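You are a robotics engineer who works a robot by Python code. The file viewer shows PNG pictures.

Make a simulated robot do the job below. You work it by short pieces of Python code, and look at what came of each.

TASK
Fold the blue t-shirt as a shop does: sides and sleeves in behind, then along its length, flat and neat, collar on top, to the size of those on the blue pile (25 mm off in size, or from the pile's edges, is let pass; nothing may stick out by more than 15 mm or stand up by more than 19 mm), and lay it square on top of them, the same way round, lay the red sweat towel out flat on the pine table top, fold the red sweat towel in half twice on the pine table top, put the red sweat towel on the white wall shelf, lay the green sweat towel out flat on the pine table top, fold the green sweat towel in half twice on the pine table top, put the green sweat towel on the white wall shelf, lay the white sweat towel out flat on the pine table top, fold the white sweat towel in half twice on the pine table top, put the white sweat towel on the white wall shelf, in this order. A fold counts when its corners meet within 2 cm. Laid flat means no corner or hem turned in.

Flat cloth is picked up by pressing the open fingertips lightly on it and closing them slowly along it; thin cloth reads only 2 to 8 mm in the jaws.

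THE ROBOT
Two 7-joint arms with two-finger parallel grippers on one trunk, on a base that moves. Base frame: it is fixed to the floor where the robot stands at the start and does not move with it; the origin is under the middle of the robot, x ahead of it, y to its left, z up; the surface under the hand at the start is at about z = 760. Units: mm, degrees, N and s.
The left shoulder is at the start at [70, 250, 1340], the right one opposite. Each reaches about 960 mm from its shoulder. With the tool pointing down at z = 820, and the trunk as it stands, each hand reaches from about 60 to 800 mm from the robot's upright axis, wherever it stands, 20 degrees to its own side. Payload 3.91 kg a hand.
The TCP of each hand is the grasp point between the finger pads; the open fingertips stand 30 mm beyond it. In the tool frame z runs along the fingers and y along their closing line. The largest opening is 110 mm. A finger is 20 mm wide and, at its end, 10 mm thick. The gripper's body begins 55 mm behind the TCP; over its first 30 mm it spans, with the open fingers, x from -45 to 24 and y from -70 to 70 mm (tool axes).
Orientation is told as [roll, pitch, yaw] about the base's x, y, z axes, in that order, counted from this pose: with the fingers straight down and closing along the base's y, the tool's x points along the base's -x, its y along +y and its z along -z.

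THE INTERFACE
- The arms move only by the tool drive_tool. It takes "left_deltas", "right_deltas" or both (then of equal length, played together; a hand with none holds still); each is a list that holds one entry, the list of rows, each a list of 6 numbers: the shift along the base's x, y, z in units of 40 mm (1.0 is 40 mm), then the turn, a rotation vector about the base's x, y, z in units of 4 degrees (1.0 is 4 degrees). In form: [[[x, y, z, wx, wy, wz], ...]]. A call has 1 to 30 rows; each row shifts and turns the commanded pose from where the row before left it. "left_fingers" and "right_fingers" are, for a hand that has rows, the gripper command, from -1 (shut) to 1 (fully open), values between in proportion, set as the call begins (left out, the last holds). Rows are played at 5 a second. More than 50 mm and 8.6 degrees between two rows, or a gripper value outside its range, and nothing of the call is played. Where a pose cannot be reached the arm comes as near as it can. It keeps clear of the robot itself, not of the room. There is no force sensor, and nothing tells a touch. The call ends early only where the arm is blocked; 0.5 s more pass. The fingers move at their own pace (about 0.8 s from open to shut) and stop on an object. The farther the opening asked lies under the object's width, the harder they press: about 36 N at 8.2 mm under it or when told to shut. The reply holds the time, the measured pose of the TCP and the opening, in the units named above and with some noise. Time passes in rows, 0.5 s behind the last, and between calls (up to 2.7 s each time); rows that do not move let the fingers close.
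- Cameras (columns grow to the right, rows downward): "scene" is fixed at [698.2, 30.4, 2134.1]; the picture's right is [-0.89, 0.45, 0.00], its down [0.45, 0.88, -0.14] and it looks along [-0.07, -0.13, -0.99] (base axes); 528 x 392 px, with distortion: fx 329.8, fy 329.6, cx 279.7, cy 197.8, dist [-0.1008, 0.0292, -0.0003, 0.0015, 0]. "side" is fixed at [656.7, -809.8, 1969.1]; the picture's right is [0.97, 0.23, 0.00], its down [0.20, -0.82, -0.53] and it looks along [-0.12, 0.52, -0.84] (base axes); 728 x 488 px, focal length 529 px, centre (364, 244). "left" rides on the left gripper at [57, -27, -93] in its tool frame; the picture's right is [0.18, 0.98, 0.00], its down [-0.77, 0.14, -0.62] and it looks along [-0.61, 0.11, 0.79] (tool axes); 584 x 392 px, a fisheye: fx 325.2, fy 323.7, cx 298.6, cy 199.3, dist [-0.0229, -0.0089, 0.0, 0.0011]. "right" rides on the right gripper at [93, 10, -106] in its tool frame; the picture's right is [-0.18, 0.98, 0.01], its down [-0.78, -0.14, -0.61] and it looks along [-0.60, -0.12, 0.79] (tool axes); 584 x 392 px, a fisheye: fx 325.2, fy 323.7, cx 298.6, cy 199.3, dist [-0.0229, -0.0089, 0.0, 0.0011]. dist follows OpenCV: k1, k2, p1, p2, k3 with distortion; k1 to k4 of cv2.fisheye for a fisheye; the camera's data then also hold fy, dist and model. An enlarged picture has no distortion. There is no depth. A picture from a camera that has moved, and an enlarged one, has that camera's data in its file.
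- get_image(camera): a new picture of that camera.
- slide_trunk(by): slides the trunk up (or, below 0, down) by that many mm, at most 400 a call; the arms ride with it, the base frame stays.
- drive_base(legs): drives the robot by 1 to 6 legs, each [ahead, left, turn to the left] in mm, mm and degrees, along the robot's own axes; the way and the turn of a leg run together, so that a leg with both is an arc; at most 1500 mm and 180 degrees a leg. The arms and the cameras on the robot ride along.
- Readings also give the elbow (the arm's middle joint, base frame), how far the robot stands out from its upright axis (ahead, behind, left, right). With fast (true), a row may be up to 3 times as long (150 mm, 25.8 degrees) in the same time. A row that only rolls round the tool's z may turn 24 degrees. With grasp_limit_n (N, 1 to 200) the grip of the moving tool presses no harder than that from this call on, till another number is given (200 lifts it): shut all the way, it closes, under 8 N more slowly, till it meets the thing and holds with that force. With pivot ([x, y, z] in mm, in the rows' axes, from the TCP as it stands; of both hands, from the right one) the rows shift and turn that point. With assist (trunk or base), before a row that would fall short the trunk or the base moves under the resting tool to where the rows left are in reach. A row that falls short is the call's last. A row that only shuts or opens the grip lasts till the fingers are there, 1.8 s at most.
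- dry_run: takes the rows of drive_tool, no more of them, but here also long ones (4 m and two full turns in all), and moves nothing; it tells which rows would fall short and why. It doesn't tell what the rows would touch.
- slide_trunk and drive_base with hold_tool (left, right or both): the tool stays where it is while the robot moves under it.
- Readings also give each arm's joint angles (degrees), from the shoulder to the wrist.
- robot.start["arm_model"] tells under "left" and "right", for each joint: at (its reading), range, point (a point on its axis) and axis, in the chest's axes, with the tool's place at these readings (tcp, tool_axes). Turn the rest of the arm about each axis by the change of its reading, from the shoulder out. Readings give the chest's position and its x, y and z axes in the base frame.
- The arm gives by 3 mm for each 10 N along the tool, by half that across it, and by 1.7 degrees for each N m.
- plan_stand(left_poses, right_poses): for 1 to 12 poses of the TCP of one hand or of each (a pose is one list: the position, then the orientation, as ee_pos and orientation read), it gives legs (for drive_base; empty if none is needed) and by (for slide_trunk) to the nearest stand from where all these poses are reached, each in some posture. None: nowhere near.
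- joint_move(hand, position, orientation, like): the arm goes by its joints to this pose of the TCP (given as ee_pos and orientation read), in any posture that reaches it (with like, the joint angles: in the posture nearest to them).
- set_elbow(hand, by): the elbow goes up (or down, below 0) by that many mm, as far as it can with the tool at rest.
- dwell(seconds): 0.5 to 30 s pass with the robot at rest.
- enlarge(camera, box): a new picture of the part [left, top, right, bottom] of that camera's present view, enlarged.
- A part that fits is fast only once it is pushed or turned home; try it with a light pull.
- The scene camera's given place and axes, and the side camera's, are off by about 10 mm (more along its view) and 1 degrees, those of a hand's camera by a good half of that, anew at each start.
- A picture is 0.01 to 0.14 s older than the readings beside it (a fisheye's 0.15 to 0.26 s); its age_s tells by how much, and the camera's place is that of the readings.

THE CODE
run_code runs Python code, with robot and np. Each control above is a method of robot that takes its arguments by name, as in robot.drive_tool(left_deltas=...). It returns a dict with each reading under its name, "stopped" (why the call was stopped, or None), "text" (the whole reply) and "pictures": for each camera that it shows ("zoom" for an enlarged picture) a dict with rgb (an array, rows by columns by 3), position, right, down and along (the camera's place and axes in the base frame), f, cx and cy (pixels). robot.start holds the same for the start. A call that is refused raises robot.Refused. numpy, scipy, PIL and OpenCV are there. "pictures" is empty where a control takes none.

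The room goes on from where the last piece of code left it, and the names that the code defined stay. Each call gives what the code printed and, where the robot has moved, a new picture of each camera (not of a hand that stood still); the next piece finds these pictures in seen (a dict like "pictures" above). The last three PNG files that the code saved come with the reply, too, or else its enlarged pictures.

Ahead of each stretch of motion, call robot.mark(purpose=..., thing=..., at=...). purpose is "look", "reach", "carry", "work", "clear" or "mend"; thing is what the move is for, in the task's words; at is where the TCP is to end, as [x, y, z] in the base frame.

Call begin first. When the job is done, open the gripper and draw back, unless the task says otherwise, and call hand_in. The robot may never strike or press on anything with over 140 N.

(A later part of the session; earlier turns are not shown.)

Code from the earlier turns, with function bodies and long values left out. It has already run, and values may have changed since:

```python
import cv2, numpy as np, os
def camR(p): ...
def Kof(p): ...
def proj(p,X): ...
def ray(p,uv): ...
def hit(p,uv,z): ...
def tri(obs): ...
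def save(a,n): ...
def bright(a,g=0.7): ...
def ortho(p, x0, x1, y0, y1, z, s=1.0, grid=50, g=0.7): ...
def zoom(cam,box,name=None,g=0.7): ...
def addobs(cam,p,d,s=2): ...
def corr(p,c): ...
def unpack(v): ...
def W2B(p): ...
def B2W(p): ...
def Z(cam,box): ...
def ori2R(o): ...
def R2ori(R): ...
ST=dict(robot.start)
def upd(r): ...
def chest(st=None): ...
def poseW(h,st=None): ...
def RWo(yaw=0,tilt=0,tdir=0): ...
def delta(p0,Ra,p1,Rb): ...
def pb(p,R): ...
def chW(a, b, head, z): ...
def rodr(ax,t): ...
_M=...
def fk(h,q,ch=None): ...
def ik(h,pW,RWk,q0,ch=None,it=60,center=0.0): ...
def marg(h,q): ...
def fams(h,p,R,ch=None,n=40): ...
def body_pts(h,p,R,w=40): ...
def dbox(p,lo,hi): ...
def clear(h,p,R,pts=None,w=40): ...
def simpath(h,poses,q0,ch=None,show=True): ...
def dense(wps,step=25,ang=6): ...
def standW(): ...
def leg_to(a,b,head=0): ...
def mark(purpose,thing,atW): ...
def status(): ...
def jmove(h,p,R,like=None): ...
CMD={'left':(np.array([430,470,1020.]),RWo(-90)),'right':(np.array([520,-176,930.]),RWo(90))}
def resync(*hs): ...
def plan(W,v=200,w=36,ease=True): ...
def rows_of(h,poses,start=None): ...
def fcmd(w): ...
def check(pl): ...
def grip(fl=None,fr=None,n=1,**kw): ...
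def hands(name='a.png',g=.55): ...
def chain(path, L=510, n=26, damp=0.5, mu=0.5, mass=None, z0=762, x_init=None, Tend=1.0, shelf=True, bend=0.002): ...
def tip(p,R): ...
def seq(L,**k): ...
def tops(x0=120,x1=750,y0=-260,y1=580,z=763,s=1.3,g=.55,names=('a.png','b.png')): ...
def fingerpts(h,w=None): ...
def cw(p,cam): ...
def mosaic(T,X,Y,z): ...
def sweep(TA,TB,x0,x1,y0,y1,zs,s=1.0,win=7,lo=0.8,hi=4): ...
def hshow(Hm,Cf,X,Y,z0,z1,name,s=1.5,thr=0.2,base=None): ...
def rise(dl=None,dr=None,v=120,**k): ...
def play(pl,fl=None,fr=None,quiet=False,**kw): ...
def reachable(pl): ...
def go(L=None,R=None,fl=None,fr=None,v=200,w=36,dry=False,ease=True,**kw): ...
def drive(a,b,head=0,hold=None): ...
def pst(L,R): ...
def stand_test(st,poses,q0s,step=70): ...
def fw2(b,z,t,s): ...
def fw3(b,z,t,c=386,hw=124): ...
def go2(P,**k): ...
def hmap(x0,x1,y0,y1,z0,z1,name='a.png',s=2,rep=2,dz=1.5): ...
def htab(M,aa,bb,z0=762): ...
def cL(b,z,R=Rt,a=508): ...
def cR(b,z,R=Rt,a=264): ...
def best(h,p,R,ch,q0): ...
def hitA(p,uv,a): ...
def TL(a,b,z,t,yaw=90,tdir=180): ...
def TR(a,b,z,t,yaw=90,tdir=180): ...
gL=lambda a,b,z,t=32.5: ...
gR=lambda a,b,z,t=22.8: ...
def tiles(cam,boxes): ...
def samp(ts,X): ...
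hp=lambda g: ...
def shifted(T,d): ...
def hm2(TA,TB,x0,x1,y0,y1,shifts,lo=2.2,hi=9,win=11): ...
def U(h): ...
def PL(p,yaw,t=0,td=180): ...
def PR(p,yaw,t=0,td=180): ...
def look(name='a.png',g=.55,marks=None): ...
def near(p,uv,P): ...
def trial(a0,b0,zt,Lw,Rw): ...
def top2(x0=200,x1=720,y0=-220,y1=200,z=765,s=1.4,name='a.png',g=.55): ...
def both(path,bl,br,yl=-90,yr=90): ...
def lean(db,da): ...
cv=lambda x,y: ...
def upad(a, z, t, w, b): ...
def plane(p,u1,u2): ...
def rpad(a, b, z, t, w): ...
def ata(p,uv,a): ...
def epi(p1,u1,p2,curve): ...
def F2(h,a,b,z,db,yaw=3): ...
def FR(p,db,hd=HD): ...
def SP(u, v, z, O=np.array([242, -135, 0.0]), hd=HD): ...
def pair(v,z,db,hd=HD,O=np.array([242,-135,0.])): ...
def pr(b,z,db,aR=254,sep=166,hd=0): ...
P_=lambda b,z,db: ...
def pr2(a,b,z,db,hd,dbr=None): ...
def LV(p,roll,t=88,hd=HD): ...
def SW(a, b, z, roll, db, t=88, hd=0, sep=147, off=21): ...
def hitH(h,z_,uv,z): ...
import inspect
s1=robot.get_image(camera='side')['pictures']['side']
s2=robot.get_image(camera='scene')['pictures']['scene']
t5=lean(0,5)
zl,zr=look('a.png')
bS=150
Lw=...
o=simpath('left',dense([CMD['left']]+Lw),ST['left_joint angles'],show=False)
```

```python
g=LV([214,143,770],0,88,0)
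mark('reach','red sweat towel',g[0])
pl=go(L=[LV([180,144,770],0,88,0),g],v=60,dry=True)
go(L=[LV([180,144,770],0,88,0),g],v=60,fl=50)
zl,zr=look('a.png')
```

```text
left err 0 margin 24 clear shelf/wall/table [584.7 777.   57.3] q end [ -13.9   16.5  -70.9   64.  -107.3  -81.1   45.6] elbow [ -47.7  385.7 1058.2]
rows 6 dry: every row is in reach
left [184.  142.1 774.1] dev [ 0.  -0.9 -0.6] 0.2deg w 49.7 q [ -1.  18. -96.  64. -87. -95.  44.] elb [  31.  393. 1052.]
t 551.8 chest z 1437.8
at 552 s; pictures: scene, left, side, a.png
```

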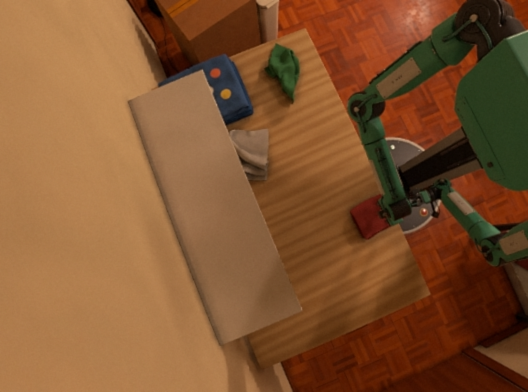

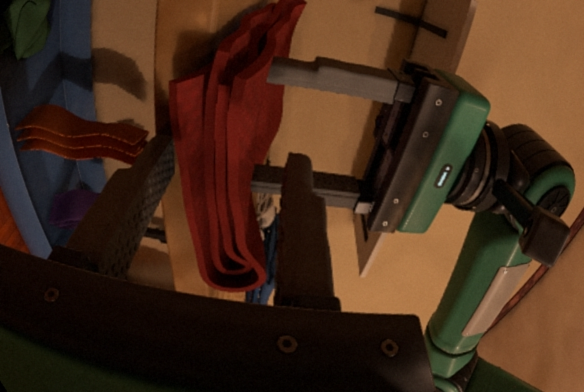

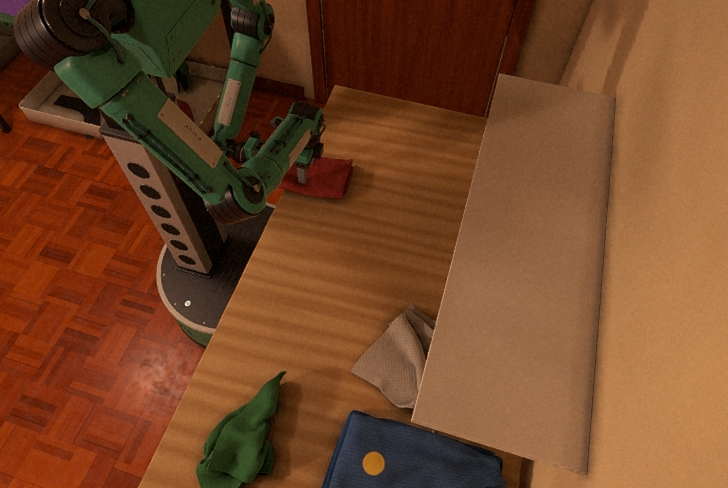

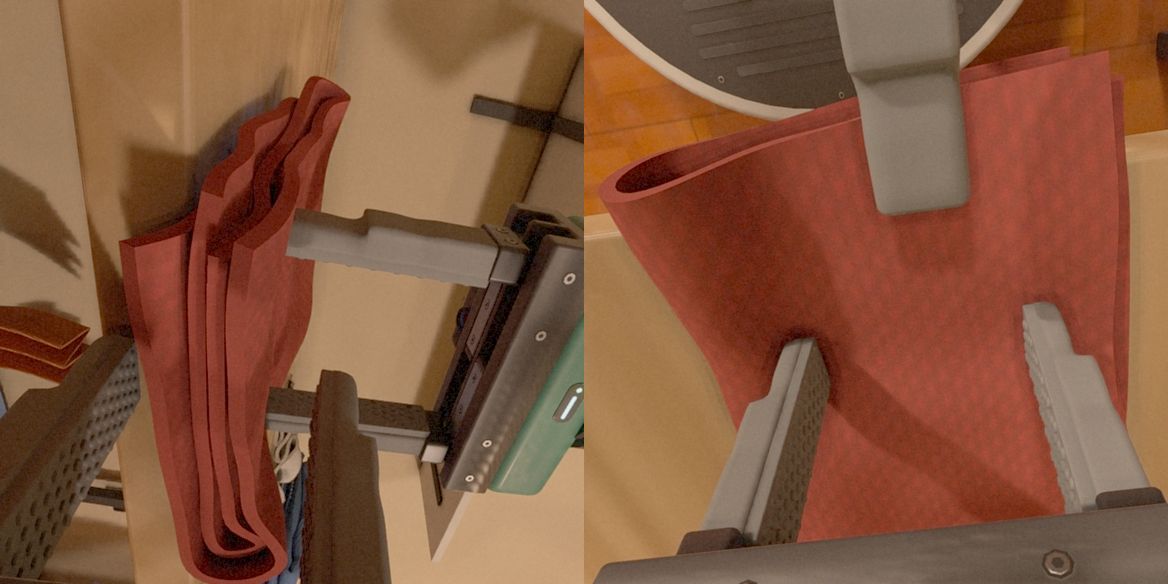

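```python
for uv in [(122,243),(135,340),(150,430),(185,555),(230,255),(228,380)]: print(uv,ata(zl,uv,182))
for P in [(214,153,745),(214,133,745),(182,153,745),(182,133,745)]: print(P,proj(zl,np.array(P,float)))
z=Z('left',[140,80,260,220]); save(bright(z['rgb'],.5),'a.png')
```

```text
(122, 243) [182.  189.  757.6]
(135, 340) [182.  170.9 758.5]
(150, 430) [182.  149.1 760.2]
(185, 555) [182.  107.  767.4]
(230, 255) [182.  190.5 775.8]
(228, 380) [182.  165.4 776.6]
(214, 153, 745) [131.3 336.9]
(214, 133, 745) [136.5 399.2]
(182, 153, 745) [ 76.5 404.1]
(182, 133, 745) [ 88.7 472.9]
at 552 s; pictures: a.png
```

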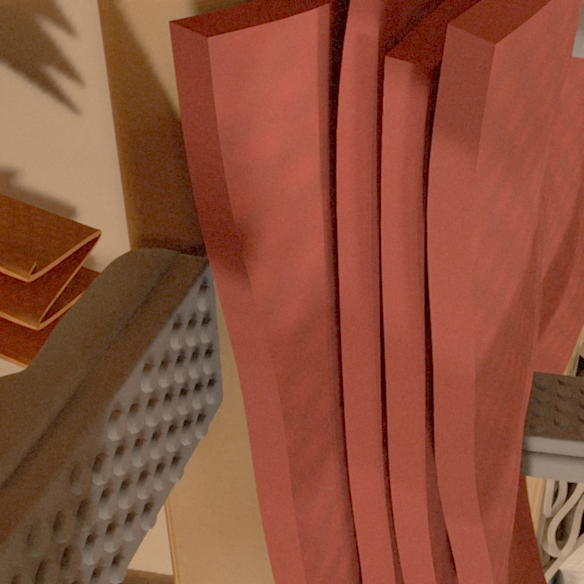

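```python
grip(fl=0,n=5,grasp_limit_n=30)
print(ST['left_grip_width'])
Rw=[PR([262,136,815],2,*t5),PR([300,20,900],2,3,0),PR([340,-200,960],2,0,0)]
mark('clear','red sweat towel',Rw[-1][0])
go(R=Rw,v=[110,240,240])
zl=Z('left',[100,0,420,300]); save(bright(zl['rgb'],.55),'a.png')
Lw=[LV([232,143,830],0,86,0),LV([290,143,925],0,78,0),LV([370,144,1020],0,74,0)]
pl=go(L=Lw+[LV([540,146,1270],0,72,0),LV([690,bS,1350],0,72,0),LV([900,bS,1345],0,72,0)],dry=True)
```

```text
left [183.9 141.7 774.2] dev [-0.2 -1.3 -0.5] 0.4deg w 9.6 q [ -1.  18. -96.  64. -87. -94.  44.] elb [  31.  393. 1052.]
t 554.2 chest z 1437.8
9.6
right [ 340.1 -200.1  988.7] dev [ 0.1 -0.1 -0.3] 0.2deg w 65.5 q [ 50.  57. -91. 125.  51. -75.  72.] elb [ 223. -535. 1286.]
t 557.9 chest z 1438.0
left err 0 margin 7 clear shelf/wall/table [191.4  82.7  53.1] q end [ 72.7  15.7 -60.6  66.3  10.5 -53.3 -34.9] elbow [ 414.   381.3 1332.2]
rows 26 dry: every row is in reach
at 558 s; pictures: scene, right, left, side, a.png
```

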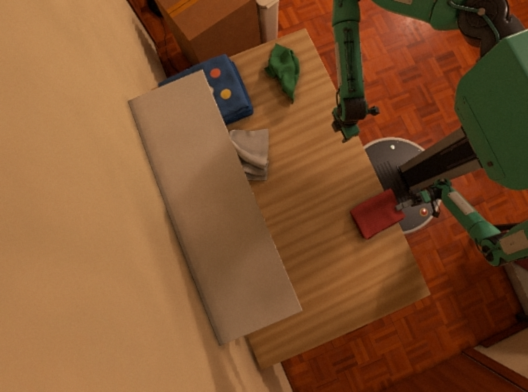

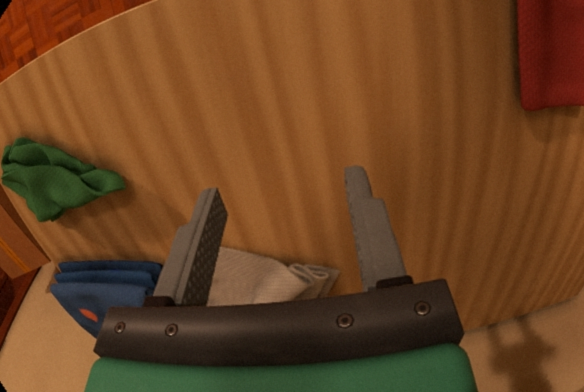

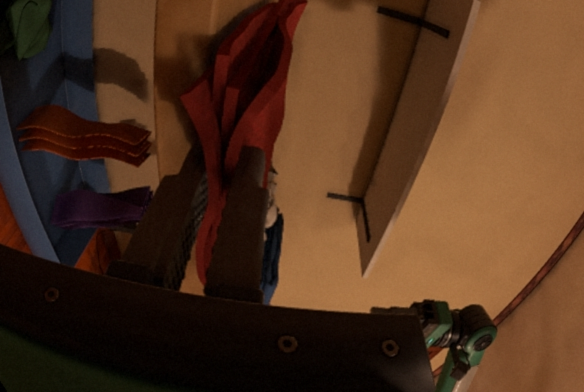

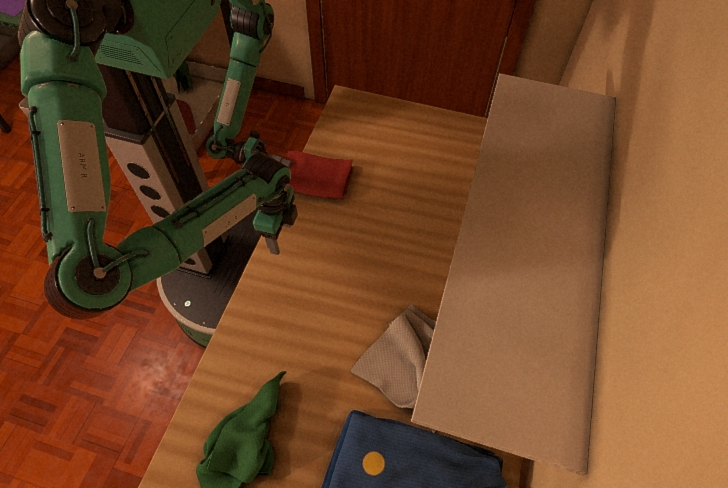

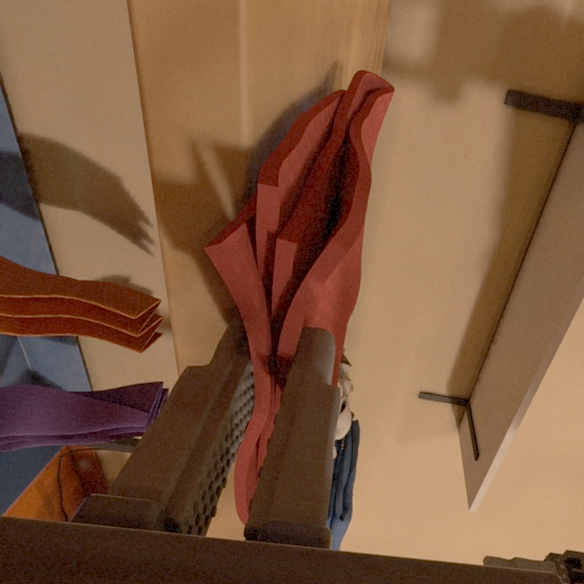

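```python
Lw=[LV([232,143,830],0,86,0),LV([290,143,925],0,78,0),LV([385,144,1020],0,74,0),LV([545,146,1210],0,72,0),LV([640,bS,1345],0,72,0)]
mark('carry','red sweat towel',LV([780,bS,1141],0,78,0)[0])
go(L=Lw,v=[110,150,170,200,180])
zs=Z('side',[330,20,560,250]); zc=Z('scene',[230,150,400,320]); zl=Z('left',[0,0,420,392])
save(np.hstack([bright(x['rgb'],.6)[:560] for x in (zs,zc)]),'a.png'); save(bright(zl['rgb'],.55),'b.png')
print(zs['rgb'].shape,zc['rgb'].shape)
```

```text
left [ 611.9  149.1 1357.8] dev [ 0.4 -0.9 -0.2] 0.6deg w 9.5 q [ 56.  29. -54. 122.   3. -89. -31.] elb [ 342.  467. 1245.]
t 563.7 chest z 1437.1
Traceback (most recent call last):
  File "code288", line 5, in <module>
    save(np.hstack([bright(x['rgb'],.6)[:560] for x in (zs,zc)]),'a.png'); save(bright(zl['rgb'],.55),'b.png')
         ~~~~~~~~~^^^^^^^^^^^^^^^^^^^^^^^^^^^^^^^^^^^^^^^^^^^^^^
ValueError: all the input array dimensions except for the concatenation axis must match exactly, but along dimension 0, the array at index 0 has size 488 and the array at index 1 has size 393
at 564 s; pictures: scene, left, side, 1370_zoom.png, 1371_zoom.png, 1372_zoom.png
```

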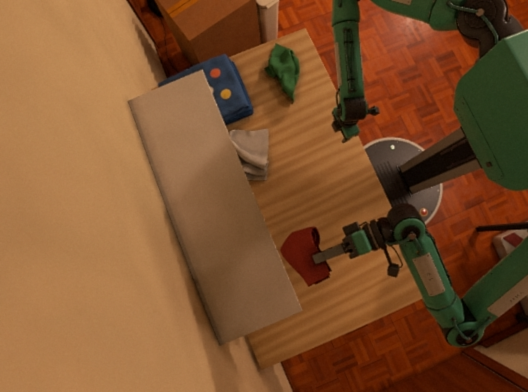

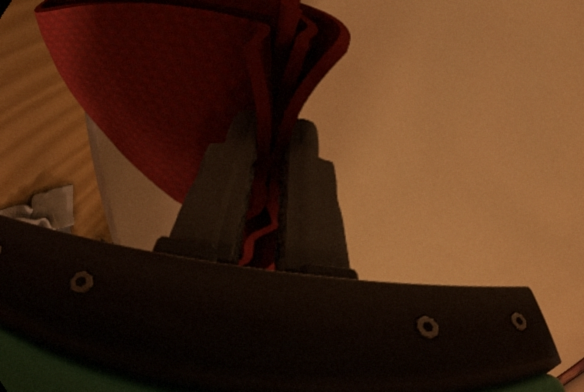

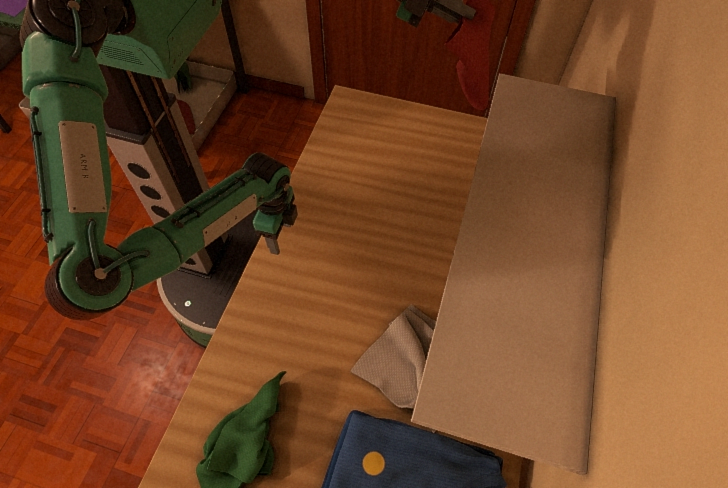

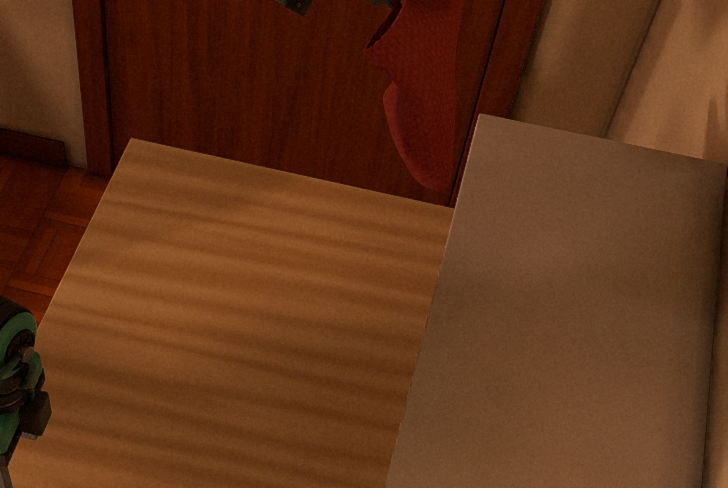

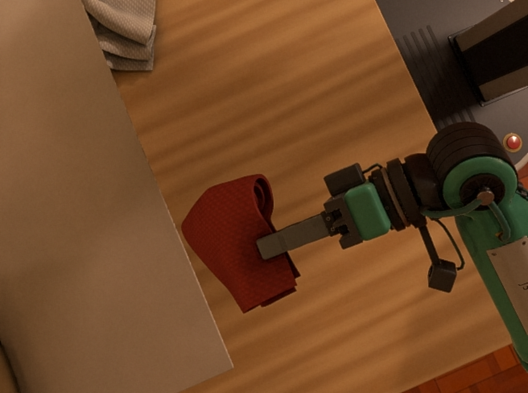

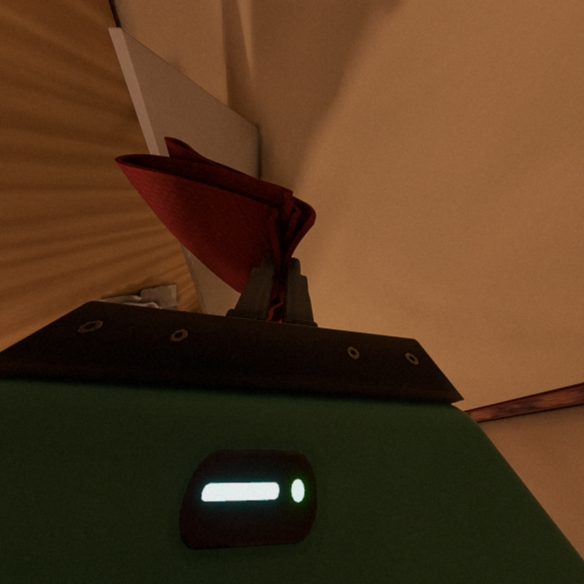

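```python
zs=Z('side',[420,0,540,130]); zc=Z('scene',[265,215,345,295])
def hs(ims,H=600): return np.hstack([cv2.resize(i,(int(i.shape[1]*H/i.shape[0]),H)) for i in ims])
save(bright(zs['rgb'],.5),'a.png'); save(bright(zc['rgb'],.5),'b.png')
zl=Z('left',[20,0,360,240]); save(bright(zl['rgb'],.5),'c.png')
print(zs['rgb'].shape,zc['rgb'].shape,zl['rgb'].shape)
```

```text
(488, 728, 3) (393, 528, 3) (584, 584, 3)
at 565 s; pictures: a.png, b.png, c.png
```

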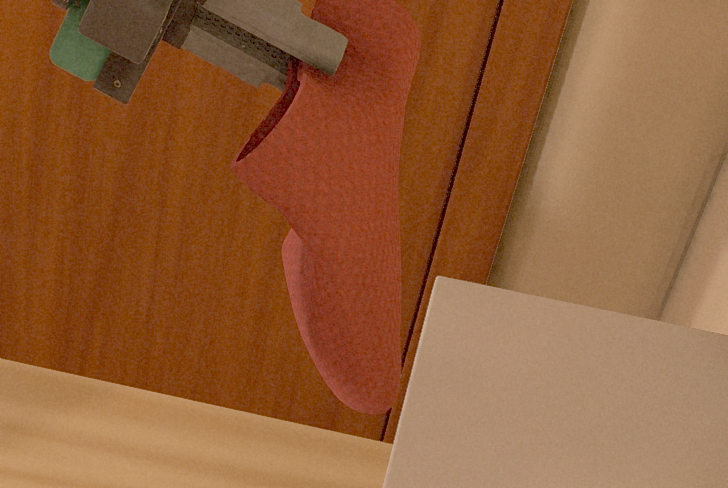

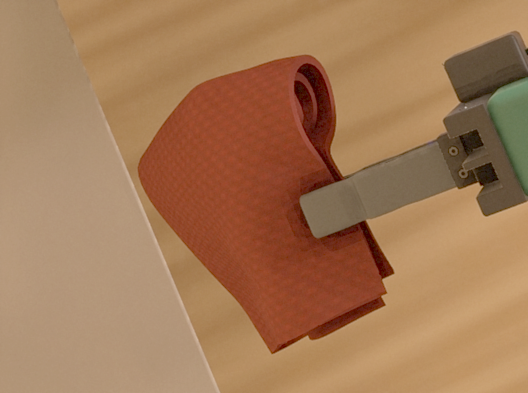

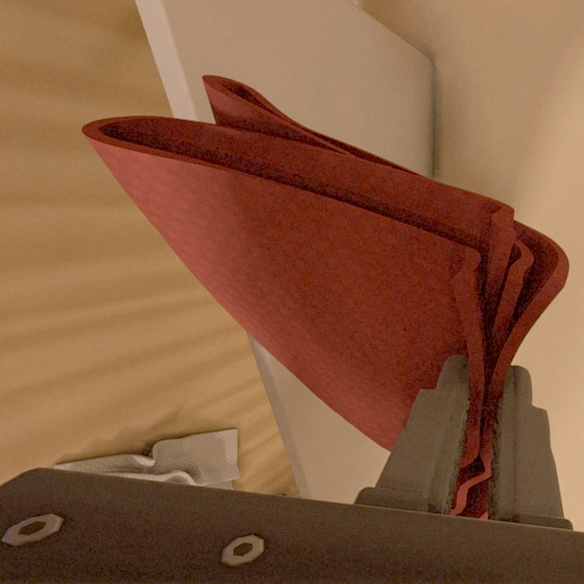

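```python
print('loop low',tri([(zs,(385,412)),(zc,(142,168))]))
print('1-2 left',tri([(zs,(290,232)),(zl,(85,128))]))
print('loop top',tri([(zs,(236,163)),(zc,(305,58))]))
print('tip',tri([(zs,(335,75)),(zc,(302,200))]))
for z in (1160,1180,1200): print(z,hit(zl,(85,128),z),hit(zl,(205,77),z),hit(zc,(142,168),z),hit(zc,(272,350),z))
```

```text
loop low (array([ 713. ,  102.8, 1175.8]), [array([-0.8, -0.2]), array([-0.7,  0.3])])
1-2 left (array([ 632.7,  199.4, 1202.6]), [array([-4.9,  2.2]), array([10.6, -2.6])])
loop top (array([ 613.2,   81.6, 1331.5]), [array([3. , 0.8]), array([ 2.8, -1.3])])
tip (array([ 646. ,  144.1, 1346.3]), [array([-1.5, -0.4]), array([-1.5,  0.7])])
1160 [ 652.6  195.8 1160. ] [ 708.9  222.7 1160. ] [ 712.8  103.  1160. ] [ 683.2  231.1 1160. ]
1180 [ 641.8  197.  1180. ] [ 692.9  221.4 1180. ] [ 712.5  102.7 1180. ] [ 683.6  228.1 1180. ]
1200 [ 631.   198.2 1200. ] [ 677.   220.2 1200. ] [ 712.3  102.4 1200. ] [ 684.   225.1 1200. ]
at 565 s; pictures: none, as the robot has not moved
```

```python
Lw=[LV([800,bS,1345],0,72,-6),LV([925,bS,1325],0,72,-13),LV([940,bS,1298],0,72,-13)]
L2=[LV([915,bS,1279],0,72,-12),LV([872,bS,1258],0,73,-9),LV([832,bS,1226],0,74,-6)]
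L3=[LV([800,bS,1190],0,76,-3),LV([780,bS,1160],0,78,-1),LV([768,bS,1140],0,78,0)]
go(L=Lw+L2+L3,dry=True)
go(L=Lw+L2,v=[170,130,60,60,70,70])
zs=Z('side',[480,20,630,190]); zc=Z('scene',[150,215,300,340]); zl=Z('left',[20,0,400,280])
save(hs([bright(x['rgb'],.55) for x in (zs,zc,zl)],500),'a.png')
```

```text
left err 0 margin 26 clear shelf/wall/table [ -2.6  47.7 332.9] q end [ 46.4  24.  -63.6  87.3 -22.7 -54.5 -11.8] elbow [ 317.2  435.9 1186.5]
rows 15 dry: every row is in reach
left [ 803.   152.4 1237.1] dev [-0.3 -0.6 -0.9] 0.3deg w 9.5 q [ 52.  21. -51.  83.  -2. -48. -37.] elb [ 348.  415. 1214.]
t 570.2 chest z 1437.6
at 571 s; pictures: scene, left, side, a.png
```

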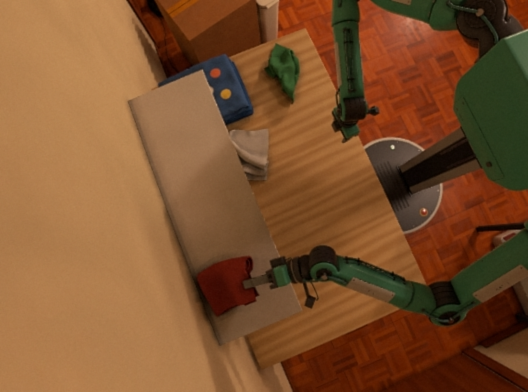

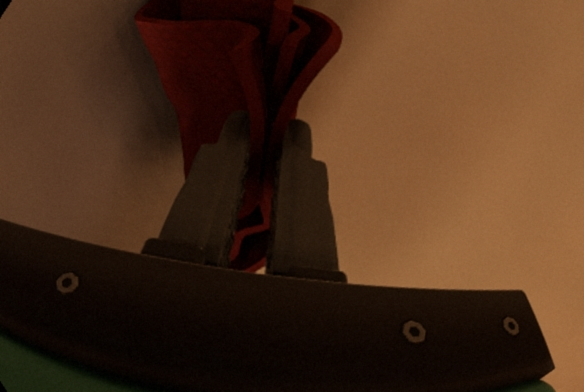

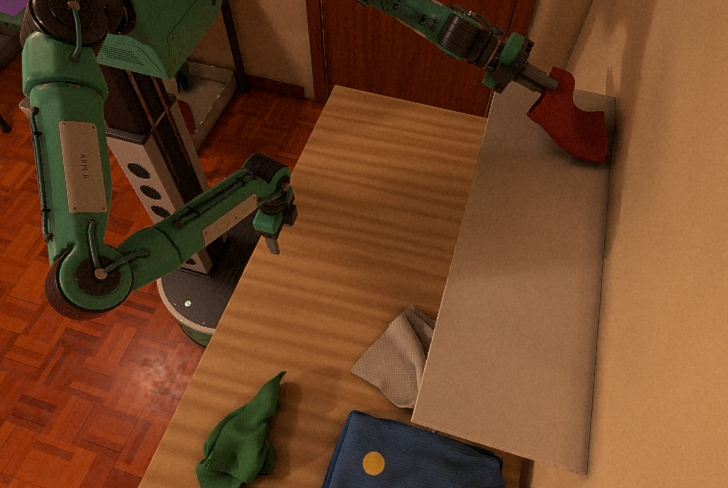

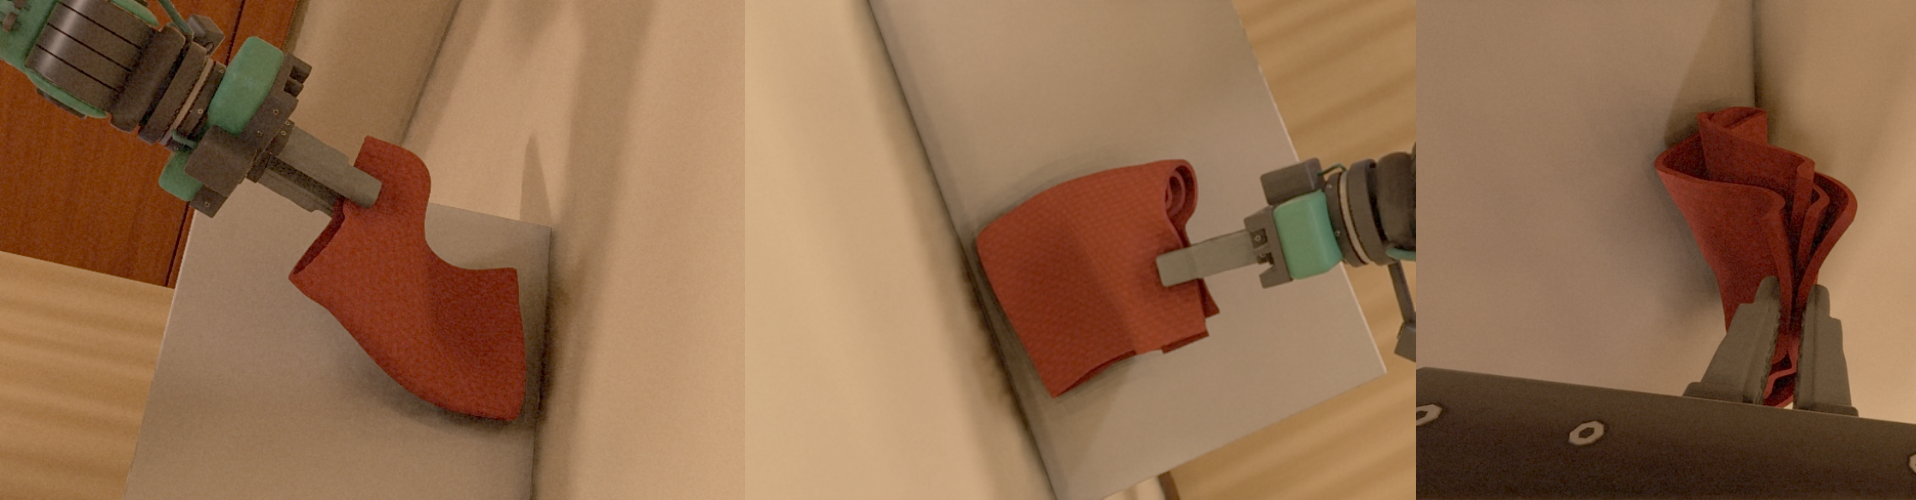

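```python
zl=Z('left',[100,0,340,150]); save(bright(zl['rgb'],.5),'a.png')
zc=Z('scene',[185,245,275,330]); save(bright(zc['rgb'],.5),'b.png')
```

```text
at 571 s; pictures: a.png, b.png
```

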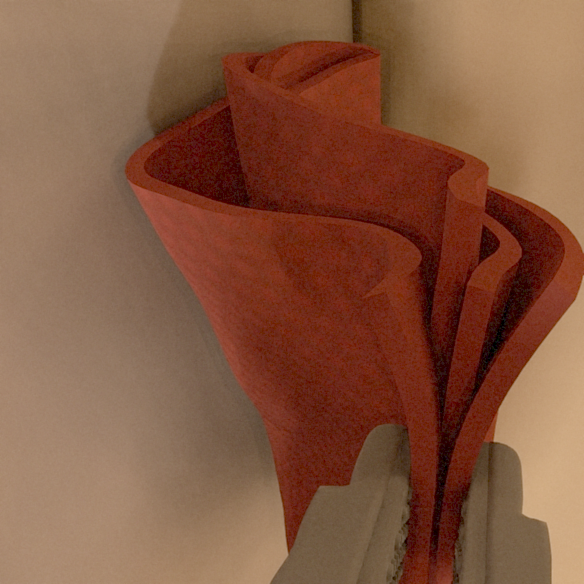

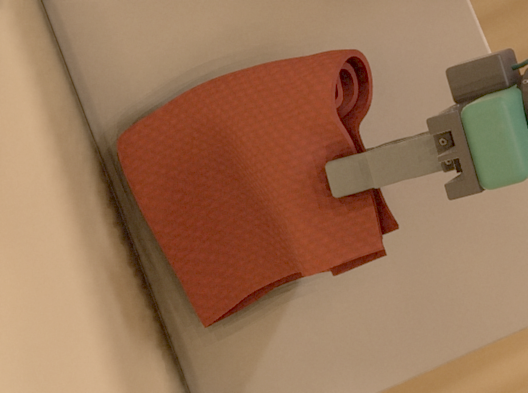

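```python
print(hit(zc,(120,148),1130),hit(zc,(207,325),1140))
L3=[LV([803,bS,1190],0,76,-3),LV([785,bS,1160],0,78,-1),LV([777,bS,1140],0,78,0)]
go(L=L3,v=60)
zs=Z('side',[480,60,630,190]); zc=Z('scene',[190,235,290,330]); zl=Z('left',[80,0,380,240])
save(hs([bright(x['rgb'],.55) for x in (zs,zc,zl)],500),'a.png')
save(ortho(zc,700,1000,30,280,1135,2.2,g=.55),'b.png')
```

```text
[ 974.7   84.7 1130. ] [ 959.9  211.7 1140. ]
left [ 747.7  149.4 1149.4] dev [ 0.  -0.6 -0.5] 0.4deg w 9.5 q [ 38.  19. -50.  86. -25. -50. -24.] elb [ 289.  402. 1146.]
t 572.8 chest z 1437.6
at 573 s; pictures: scene, left, side, a.png, b.png
```

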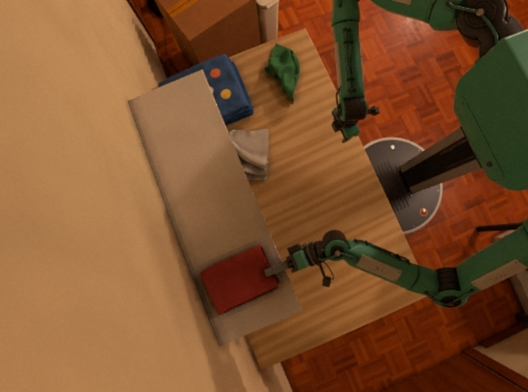

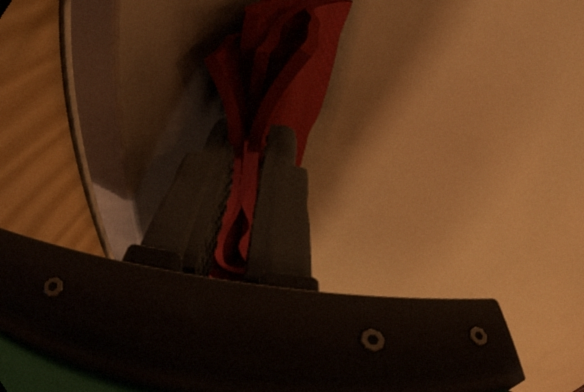

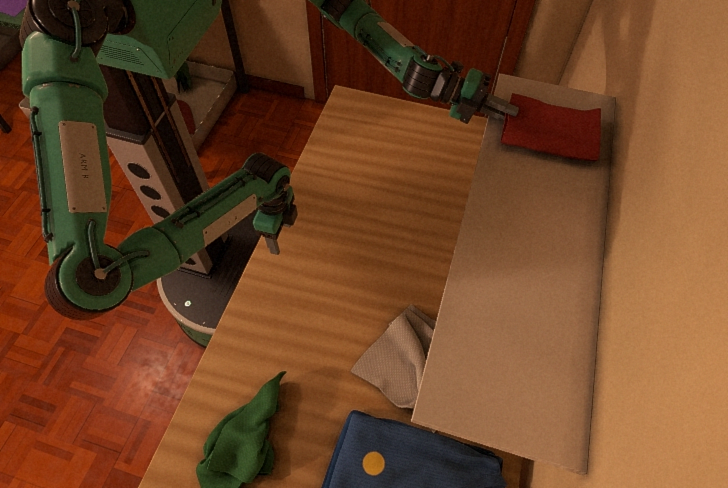

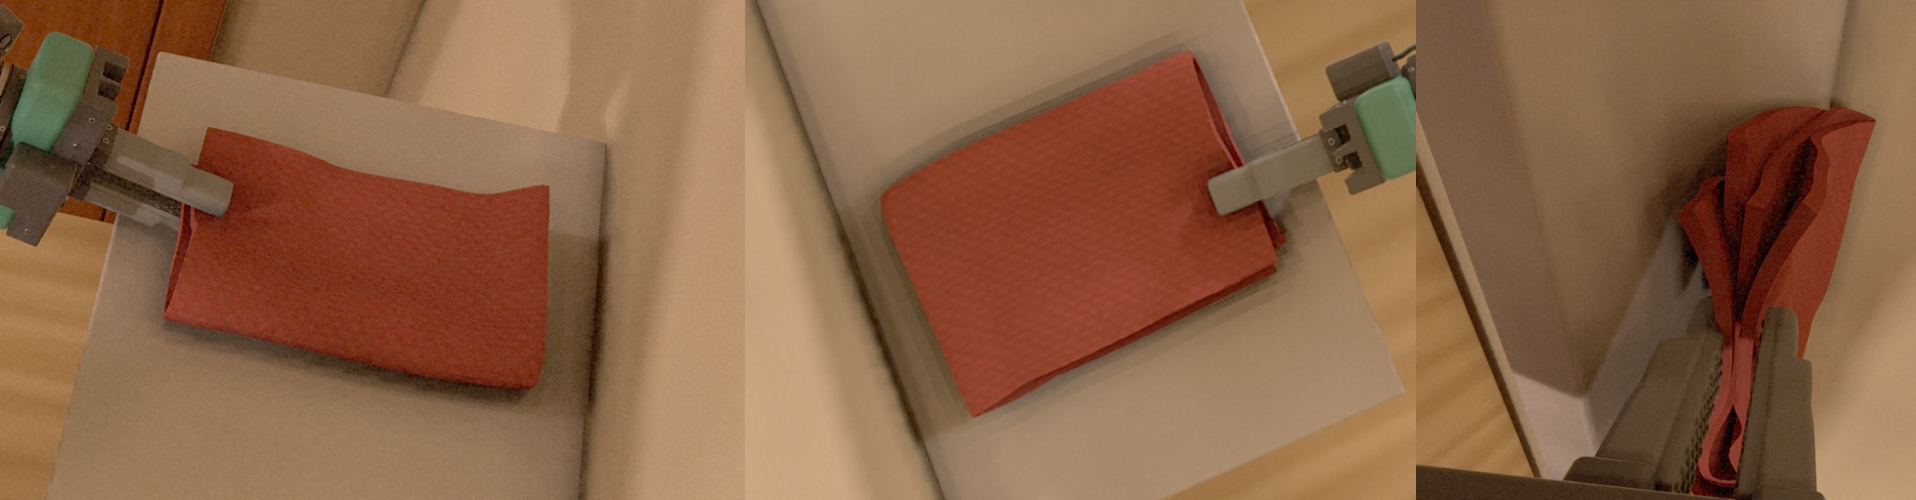

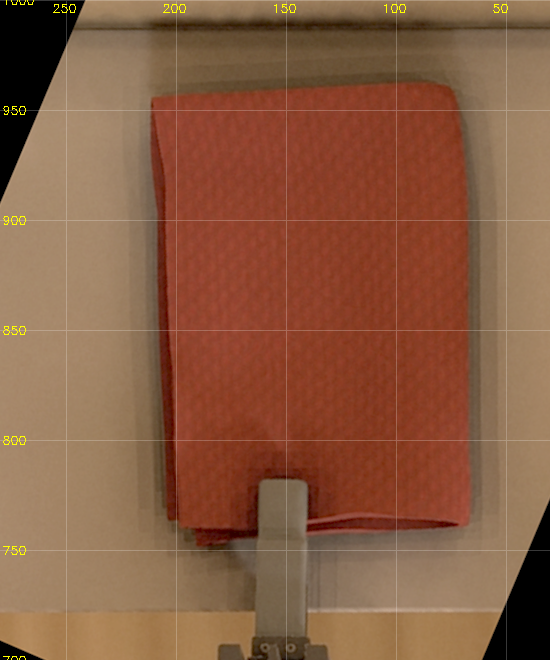

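```python
mark('clear','red sweat towel',LV([700,bS,1146],0,78,0)[0])
play({'left':[LV([777,bS,1142],0,78,0),LV([777,bS,1143],0,78,0),LV([777,bS,1143],0,78,0)]},fl=27)
go(L=[LV([745,bS,1144],0,78,0),LV([705,bS,1148],0,78,0)],v=[45,90])
zs=Z('side',[480,60,630,190]); zc=Z('scene',[225,255,305,325]); zl=Z('left',[120,0,340,200])
save(hs([bright(x['rgb'],.55) for x in (zs,zc,zl)],500),'a.png')
save(ortho(zc,720,860,120,260,1128,4.5,grid=10,g=.55),'b.png')
```

```text
left [ 748.5  149.3 1154.5] dev [ 0.8 -0.7  1.6] 0.3deg w 25.7 q [ 39.  19. -50.  87. -25. -50. -24.] elb [ 291.  402. 1147.]
t 573.6 chest z 1437.6
left [ 675.2  149.1 1157.6] dev [-0.4 -0.9 -0.3] 0.5deg w 26.5 q [ 33.  23. -51. 101. -26. -58. -25.] elb [ 253.  429. 1130.]
t 575.5 chest z 1437.1
at 575 s; pictures: scene, left, side, a.png, b.png
```

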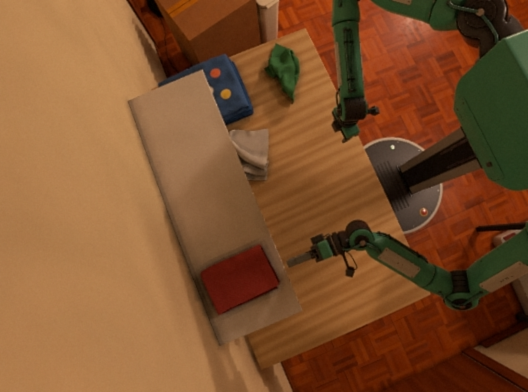

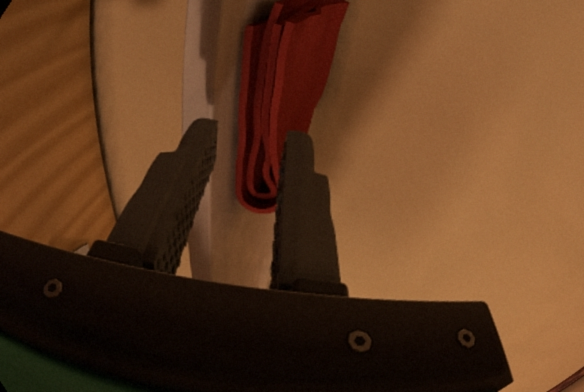

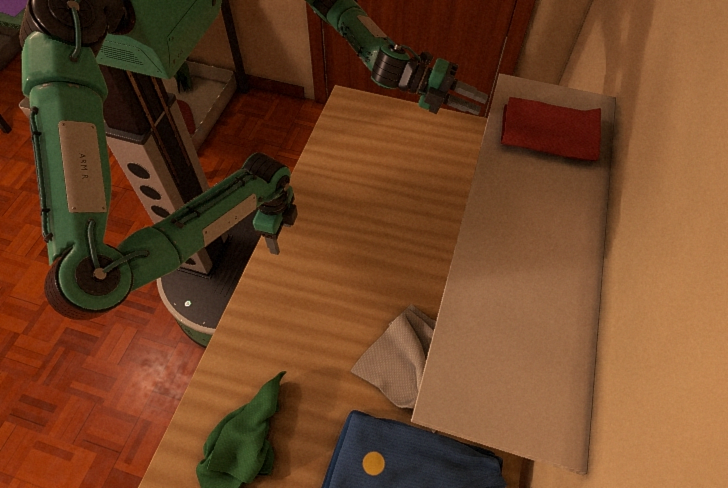

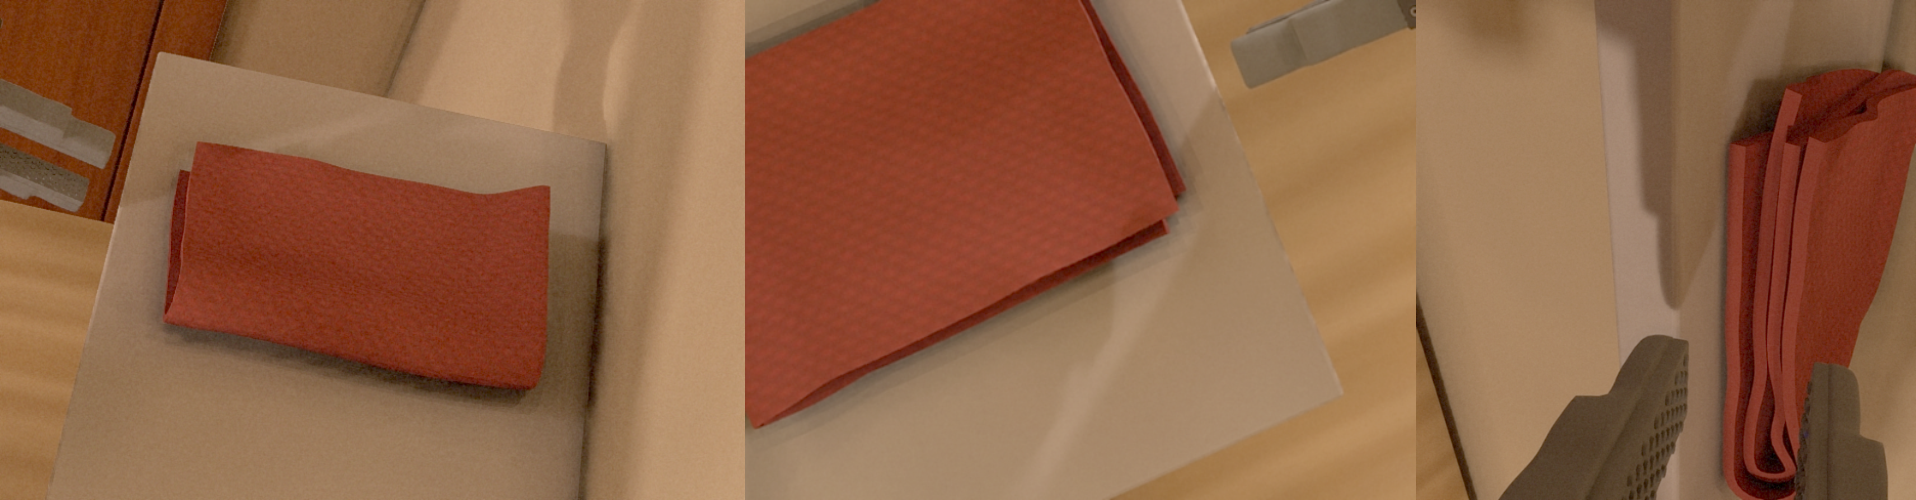

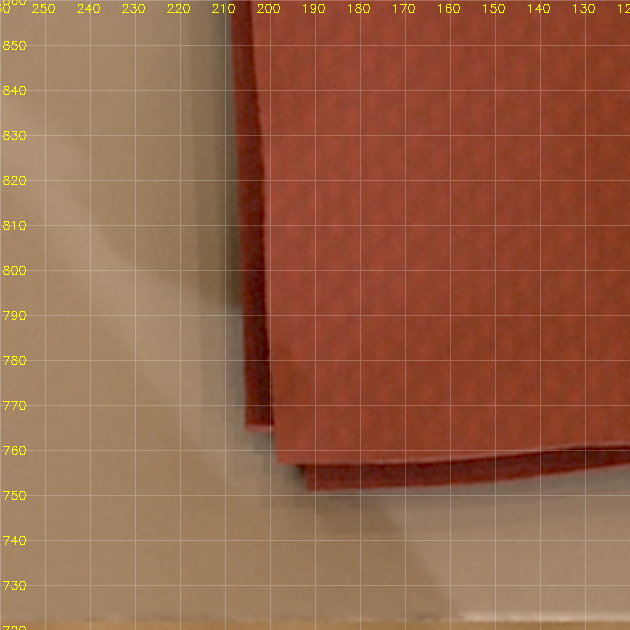

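```python
zl=Z('left',[225,0,315,60]); save(bright(zl['rgb'],.45),'a.png')
u=proj(cw(robot.start['pictures']['scene'],'scene'),np.array([760,198,1125.])); print(u)
zc=Z('scene',[int(u[0])-20,int(u[1])-15,int(u[0])+20,int(u[1])+15]); save(bright(zc['rgb'],.5),'b.png')
u=proj(cw(robot.start['pictures']['side'],'side'),np.array([760,198,1125.])); print(u)
zs=Z('side',[int(u[0])-24,int(u[1])-16,int(u[0])+24,int(u[1])+16]); save(bright(zs['rgb'],.5),'c.png')
```

```text
[278. 285.]
[508.6 101.8]
at 575 s; pictures: a.png, b.png, c.png
```

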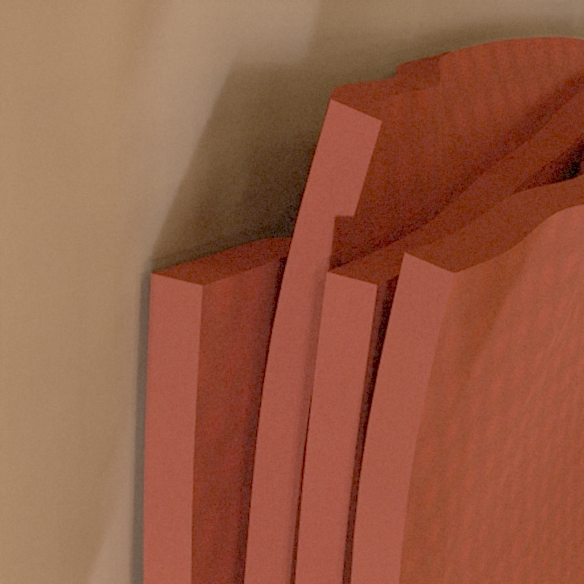

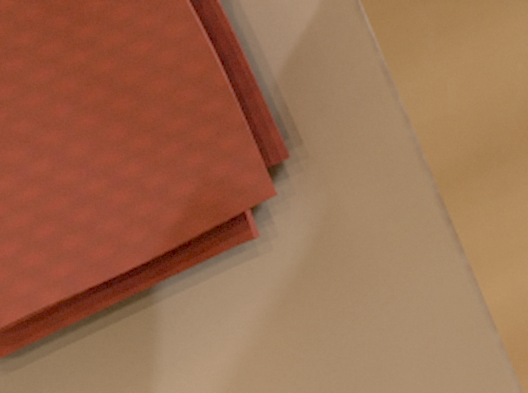

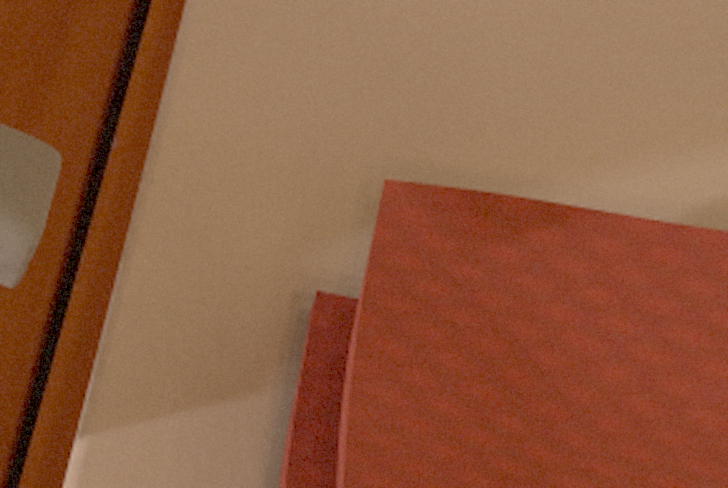

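```python
c1=tri([(zl,(203,285)),(zc,(288,157))]); c2=tri([(zl,(381,122)),(zc,(258,237))]); c4=tri([(zl,(455,273)),(zc,(276,194))])
for c in (c1,c2,c4): print(c)
print(tri([(zs,(317,292)),(zc,(288,157))]),tri([(zs,(385,181)),(zc,(276,194))]))
print('3rd',[ata(zl,(377,284),a) for a in (760,763,766)])
P=[c1[0],c2[0],c4[0]]
for i in range(3):
    for j in range(i): print(j,i,np.linalg.norm(P[i]-P[j]),np.linalg.norm((P[i]-P[j])[:2]))
```

```text
(array([ 751.3,  191. , 1128.8]), [array([  2.6, -11.4]), array([-0.7, -3.5])])
(array([ 764.1,  203.5, 1138.3]), [array([  3.9, -15.8]), array([-1.4, -4.7])])
(array([ 756. ,  195.4, 1147.6]), [array([  3.7, -13.4]), array([-1. , -4.2])])
(array([ 752. ,  192.5, 1122.1]), [array([-1.4, -0.2]), array([-0.8,  0.4])]) (array([ 756.8,  197. , 1141.1]), [array([-2. , -0.3]), array([-1.2,  0.5])])
3rd [array([ 760. ,  191.9, 1140.4]), array([ 763. ,  191.4, 1139.7]), array([ 766.,  191., 1139.])]
0 1 20.252856125797354 17.90717499510468
0 2 19.90544668157325 6.470716470429129
1 2 14.784511577736321 11.441588848318064
at 575 s; pictures: none, as the robot has not moved
```

```python
zl=Z('left',[235,0,365,70]); save(bright(zl['rgb'],.4),'a.png'); print(zl['position'])
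zc=Z('scene',[205,270,290,325]); save(bright(zc['rgb'],.45),'b.png')
zs=Z('side',[495,85,610,165]); save(bright(zs['rgb'],.45),'c.png')
```

```text
[ 596.6  214.3 1180.1]
at 575 s; pictures: a.png, b.png, c.png
```

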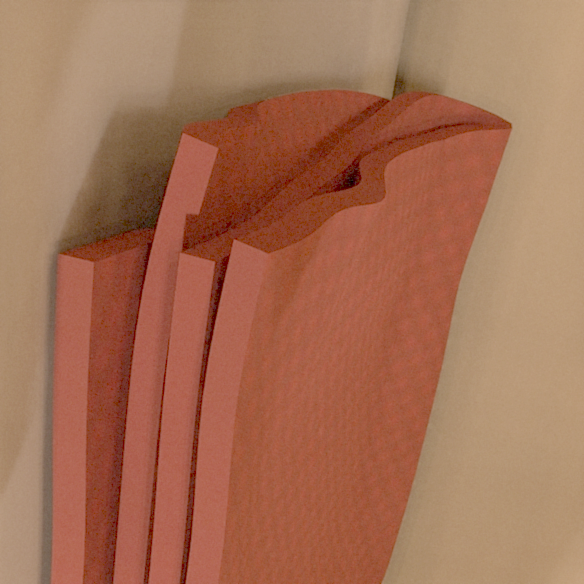

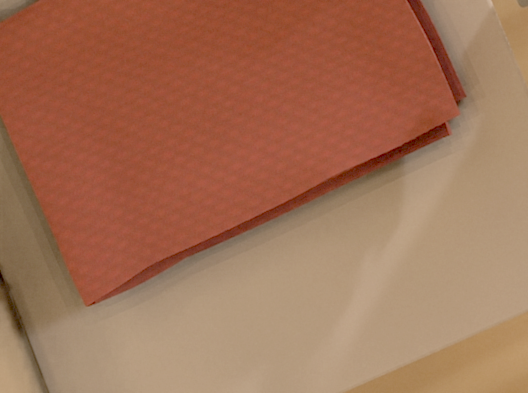

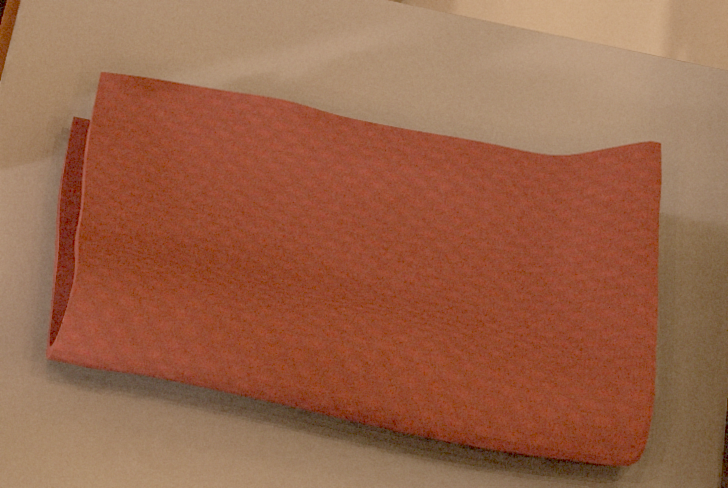

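```python
mark('work','red sweat towel',LV([795,186,1156],0,78,0)[0])
go(L=[LV([728,165,1178],0,78,0),LV([785,184,1186],0,78,0),LV([795,186,1174],0,78,0),LV([795,186,1156],0,78,0)],v=[140,140,70,40])
mark('clear','red sweat towel',LV([700,170,1180],0,78,0)[0])
go(L=[LV([793,186,1182],0,78,0),LV([705,175,1185],0,78,0)],v=[70,150])
zl=Z('left',[130,30,300,160]); save(bright(zl['rgb'],.45),'a.png')
zc=Z('scene',[258,270,298,300]); save(bright(zc['rgb'],.5),'b.png')
zs=Z('side',[484,85,532,117]); save(bright(zs['rgb'],.5),'c.png')
```

```text
left [ 765.2  185.1 1167.6] dev [-0.5 -0.9  1.7] 0.3deg w 25.9 q [ 40.  22. -48.  86. -20. -47. -26.] elb [ 295.  422. 1159.]
t 577.4 chest z 1437.2
left [ 675.3  174.  1194.1] dev [-0.4 -1.  -0.8] 0.5deg w 26.5 q [ 35.  26. -49. 105. -20. -60. -28.] elb [ 259.  453. 1146.]
t 579.1 chest z 1438.0
at 579 s; pictures: scene, left, side, a.png, b.png, c.png
```

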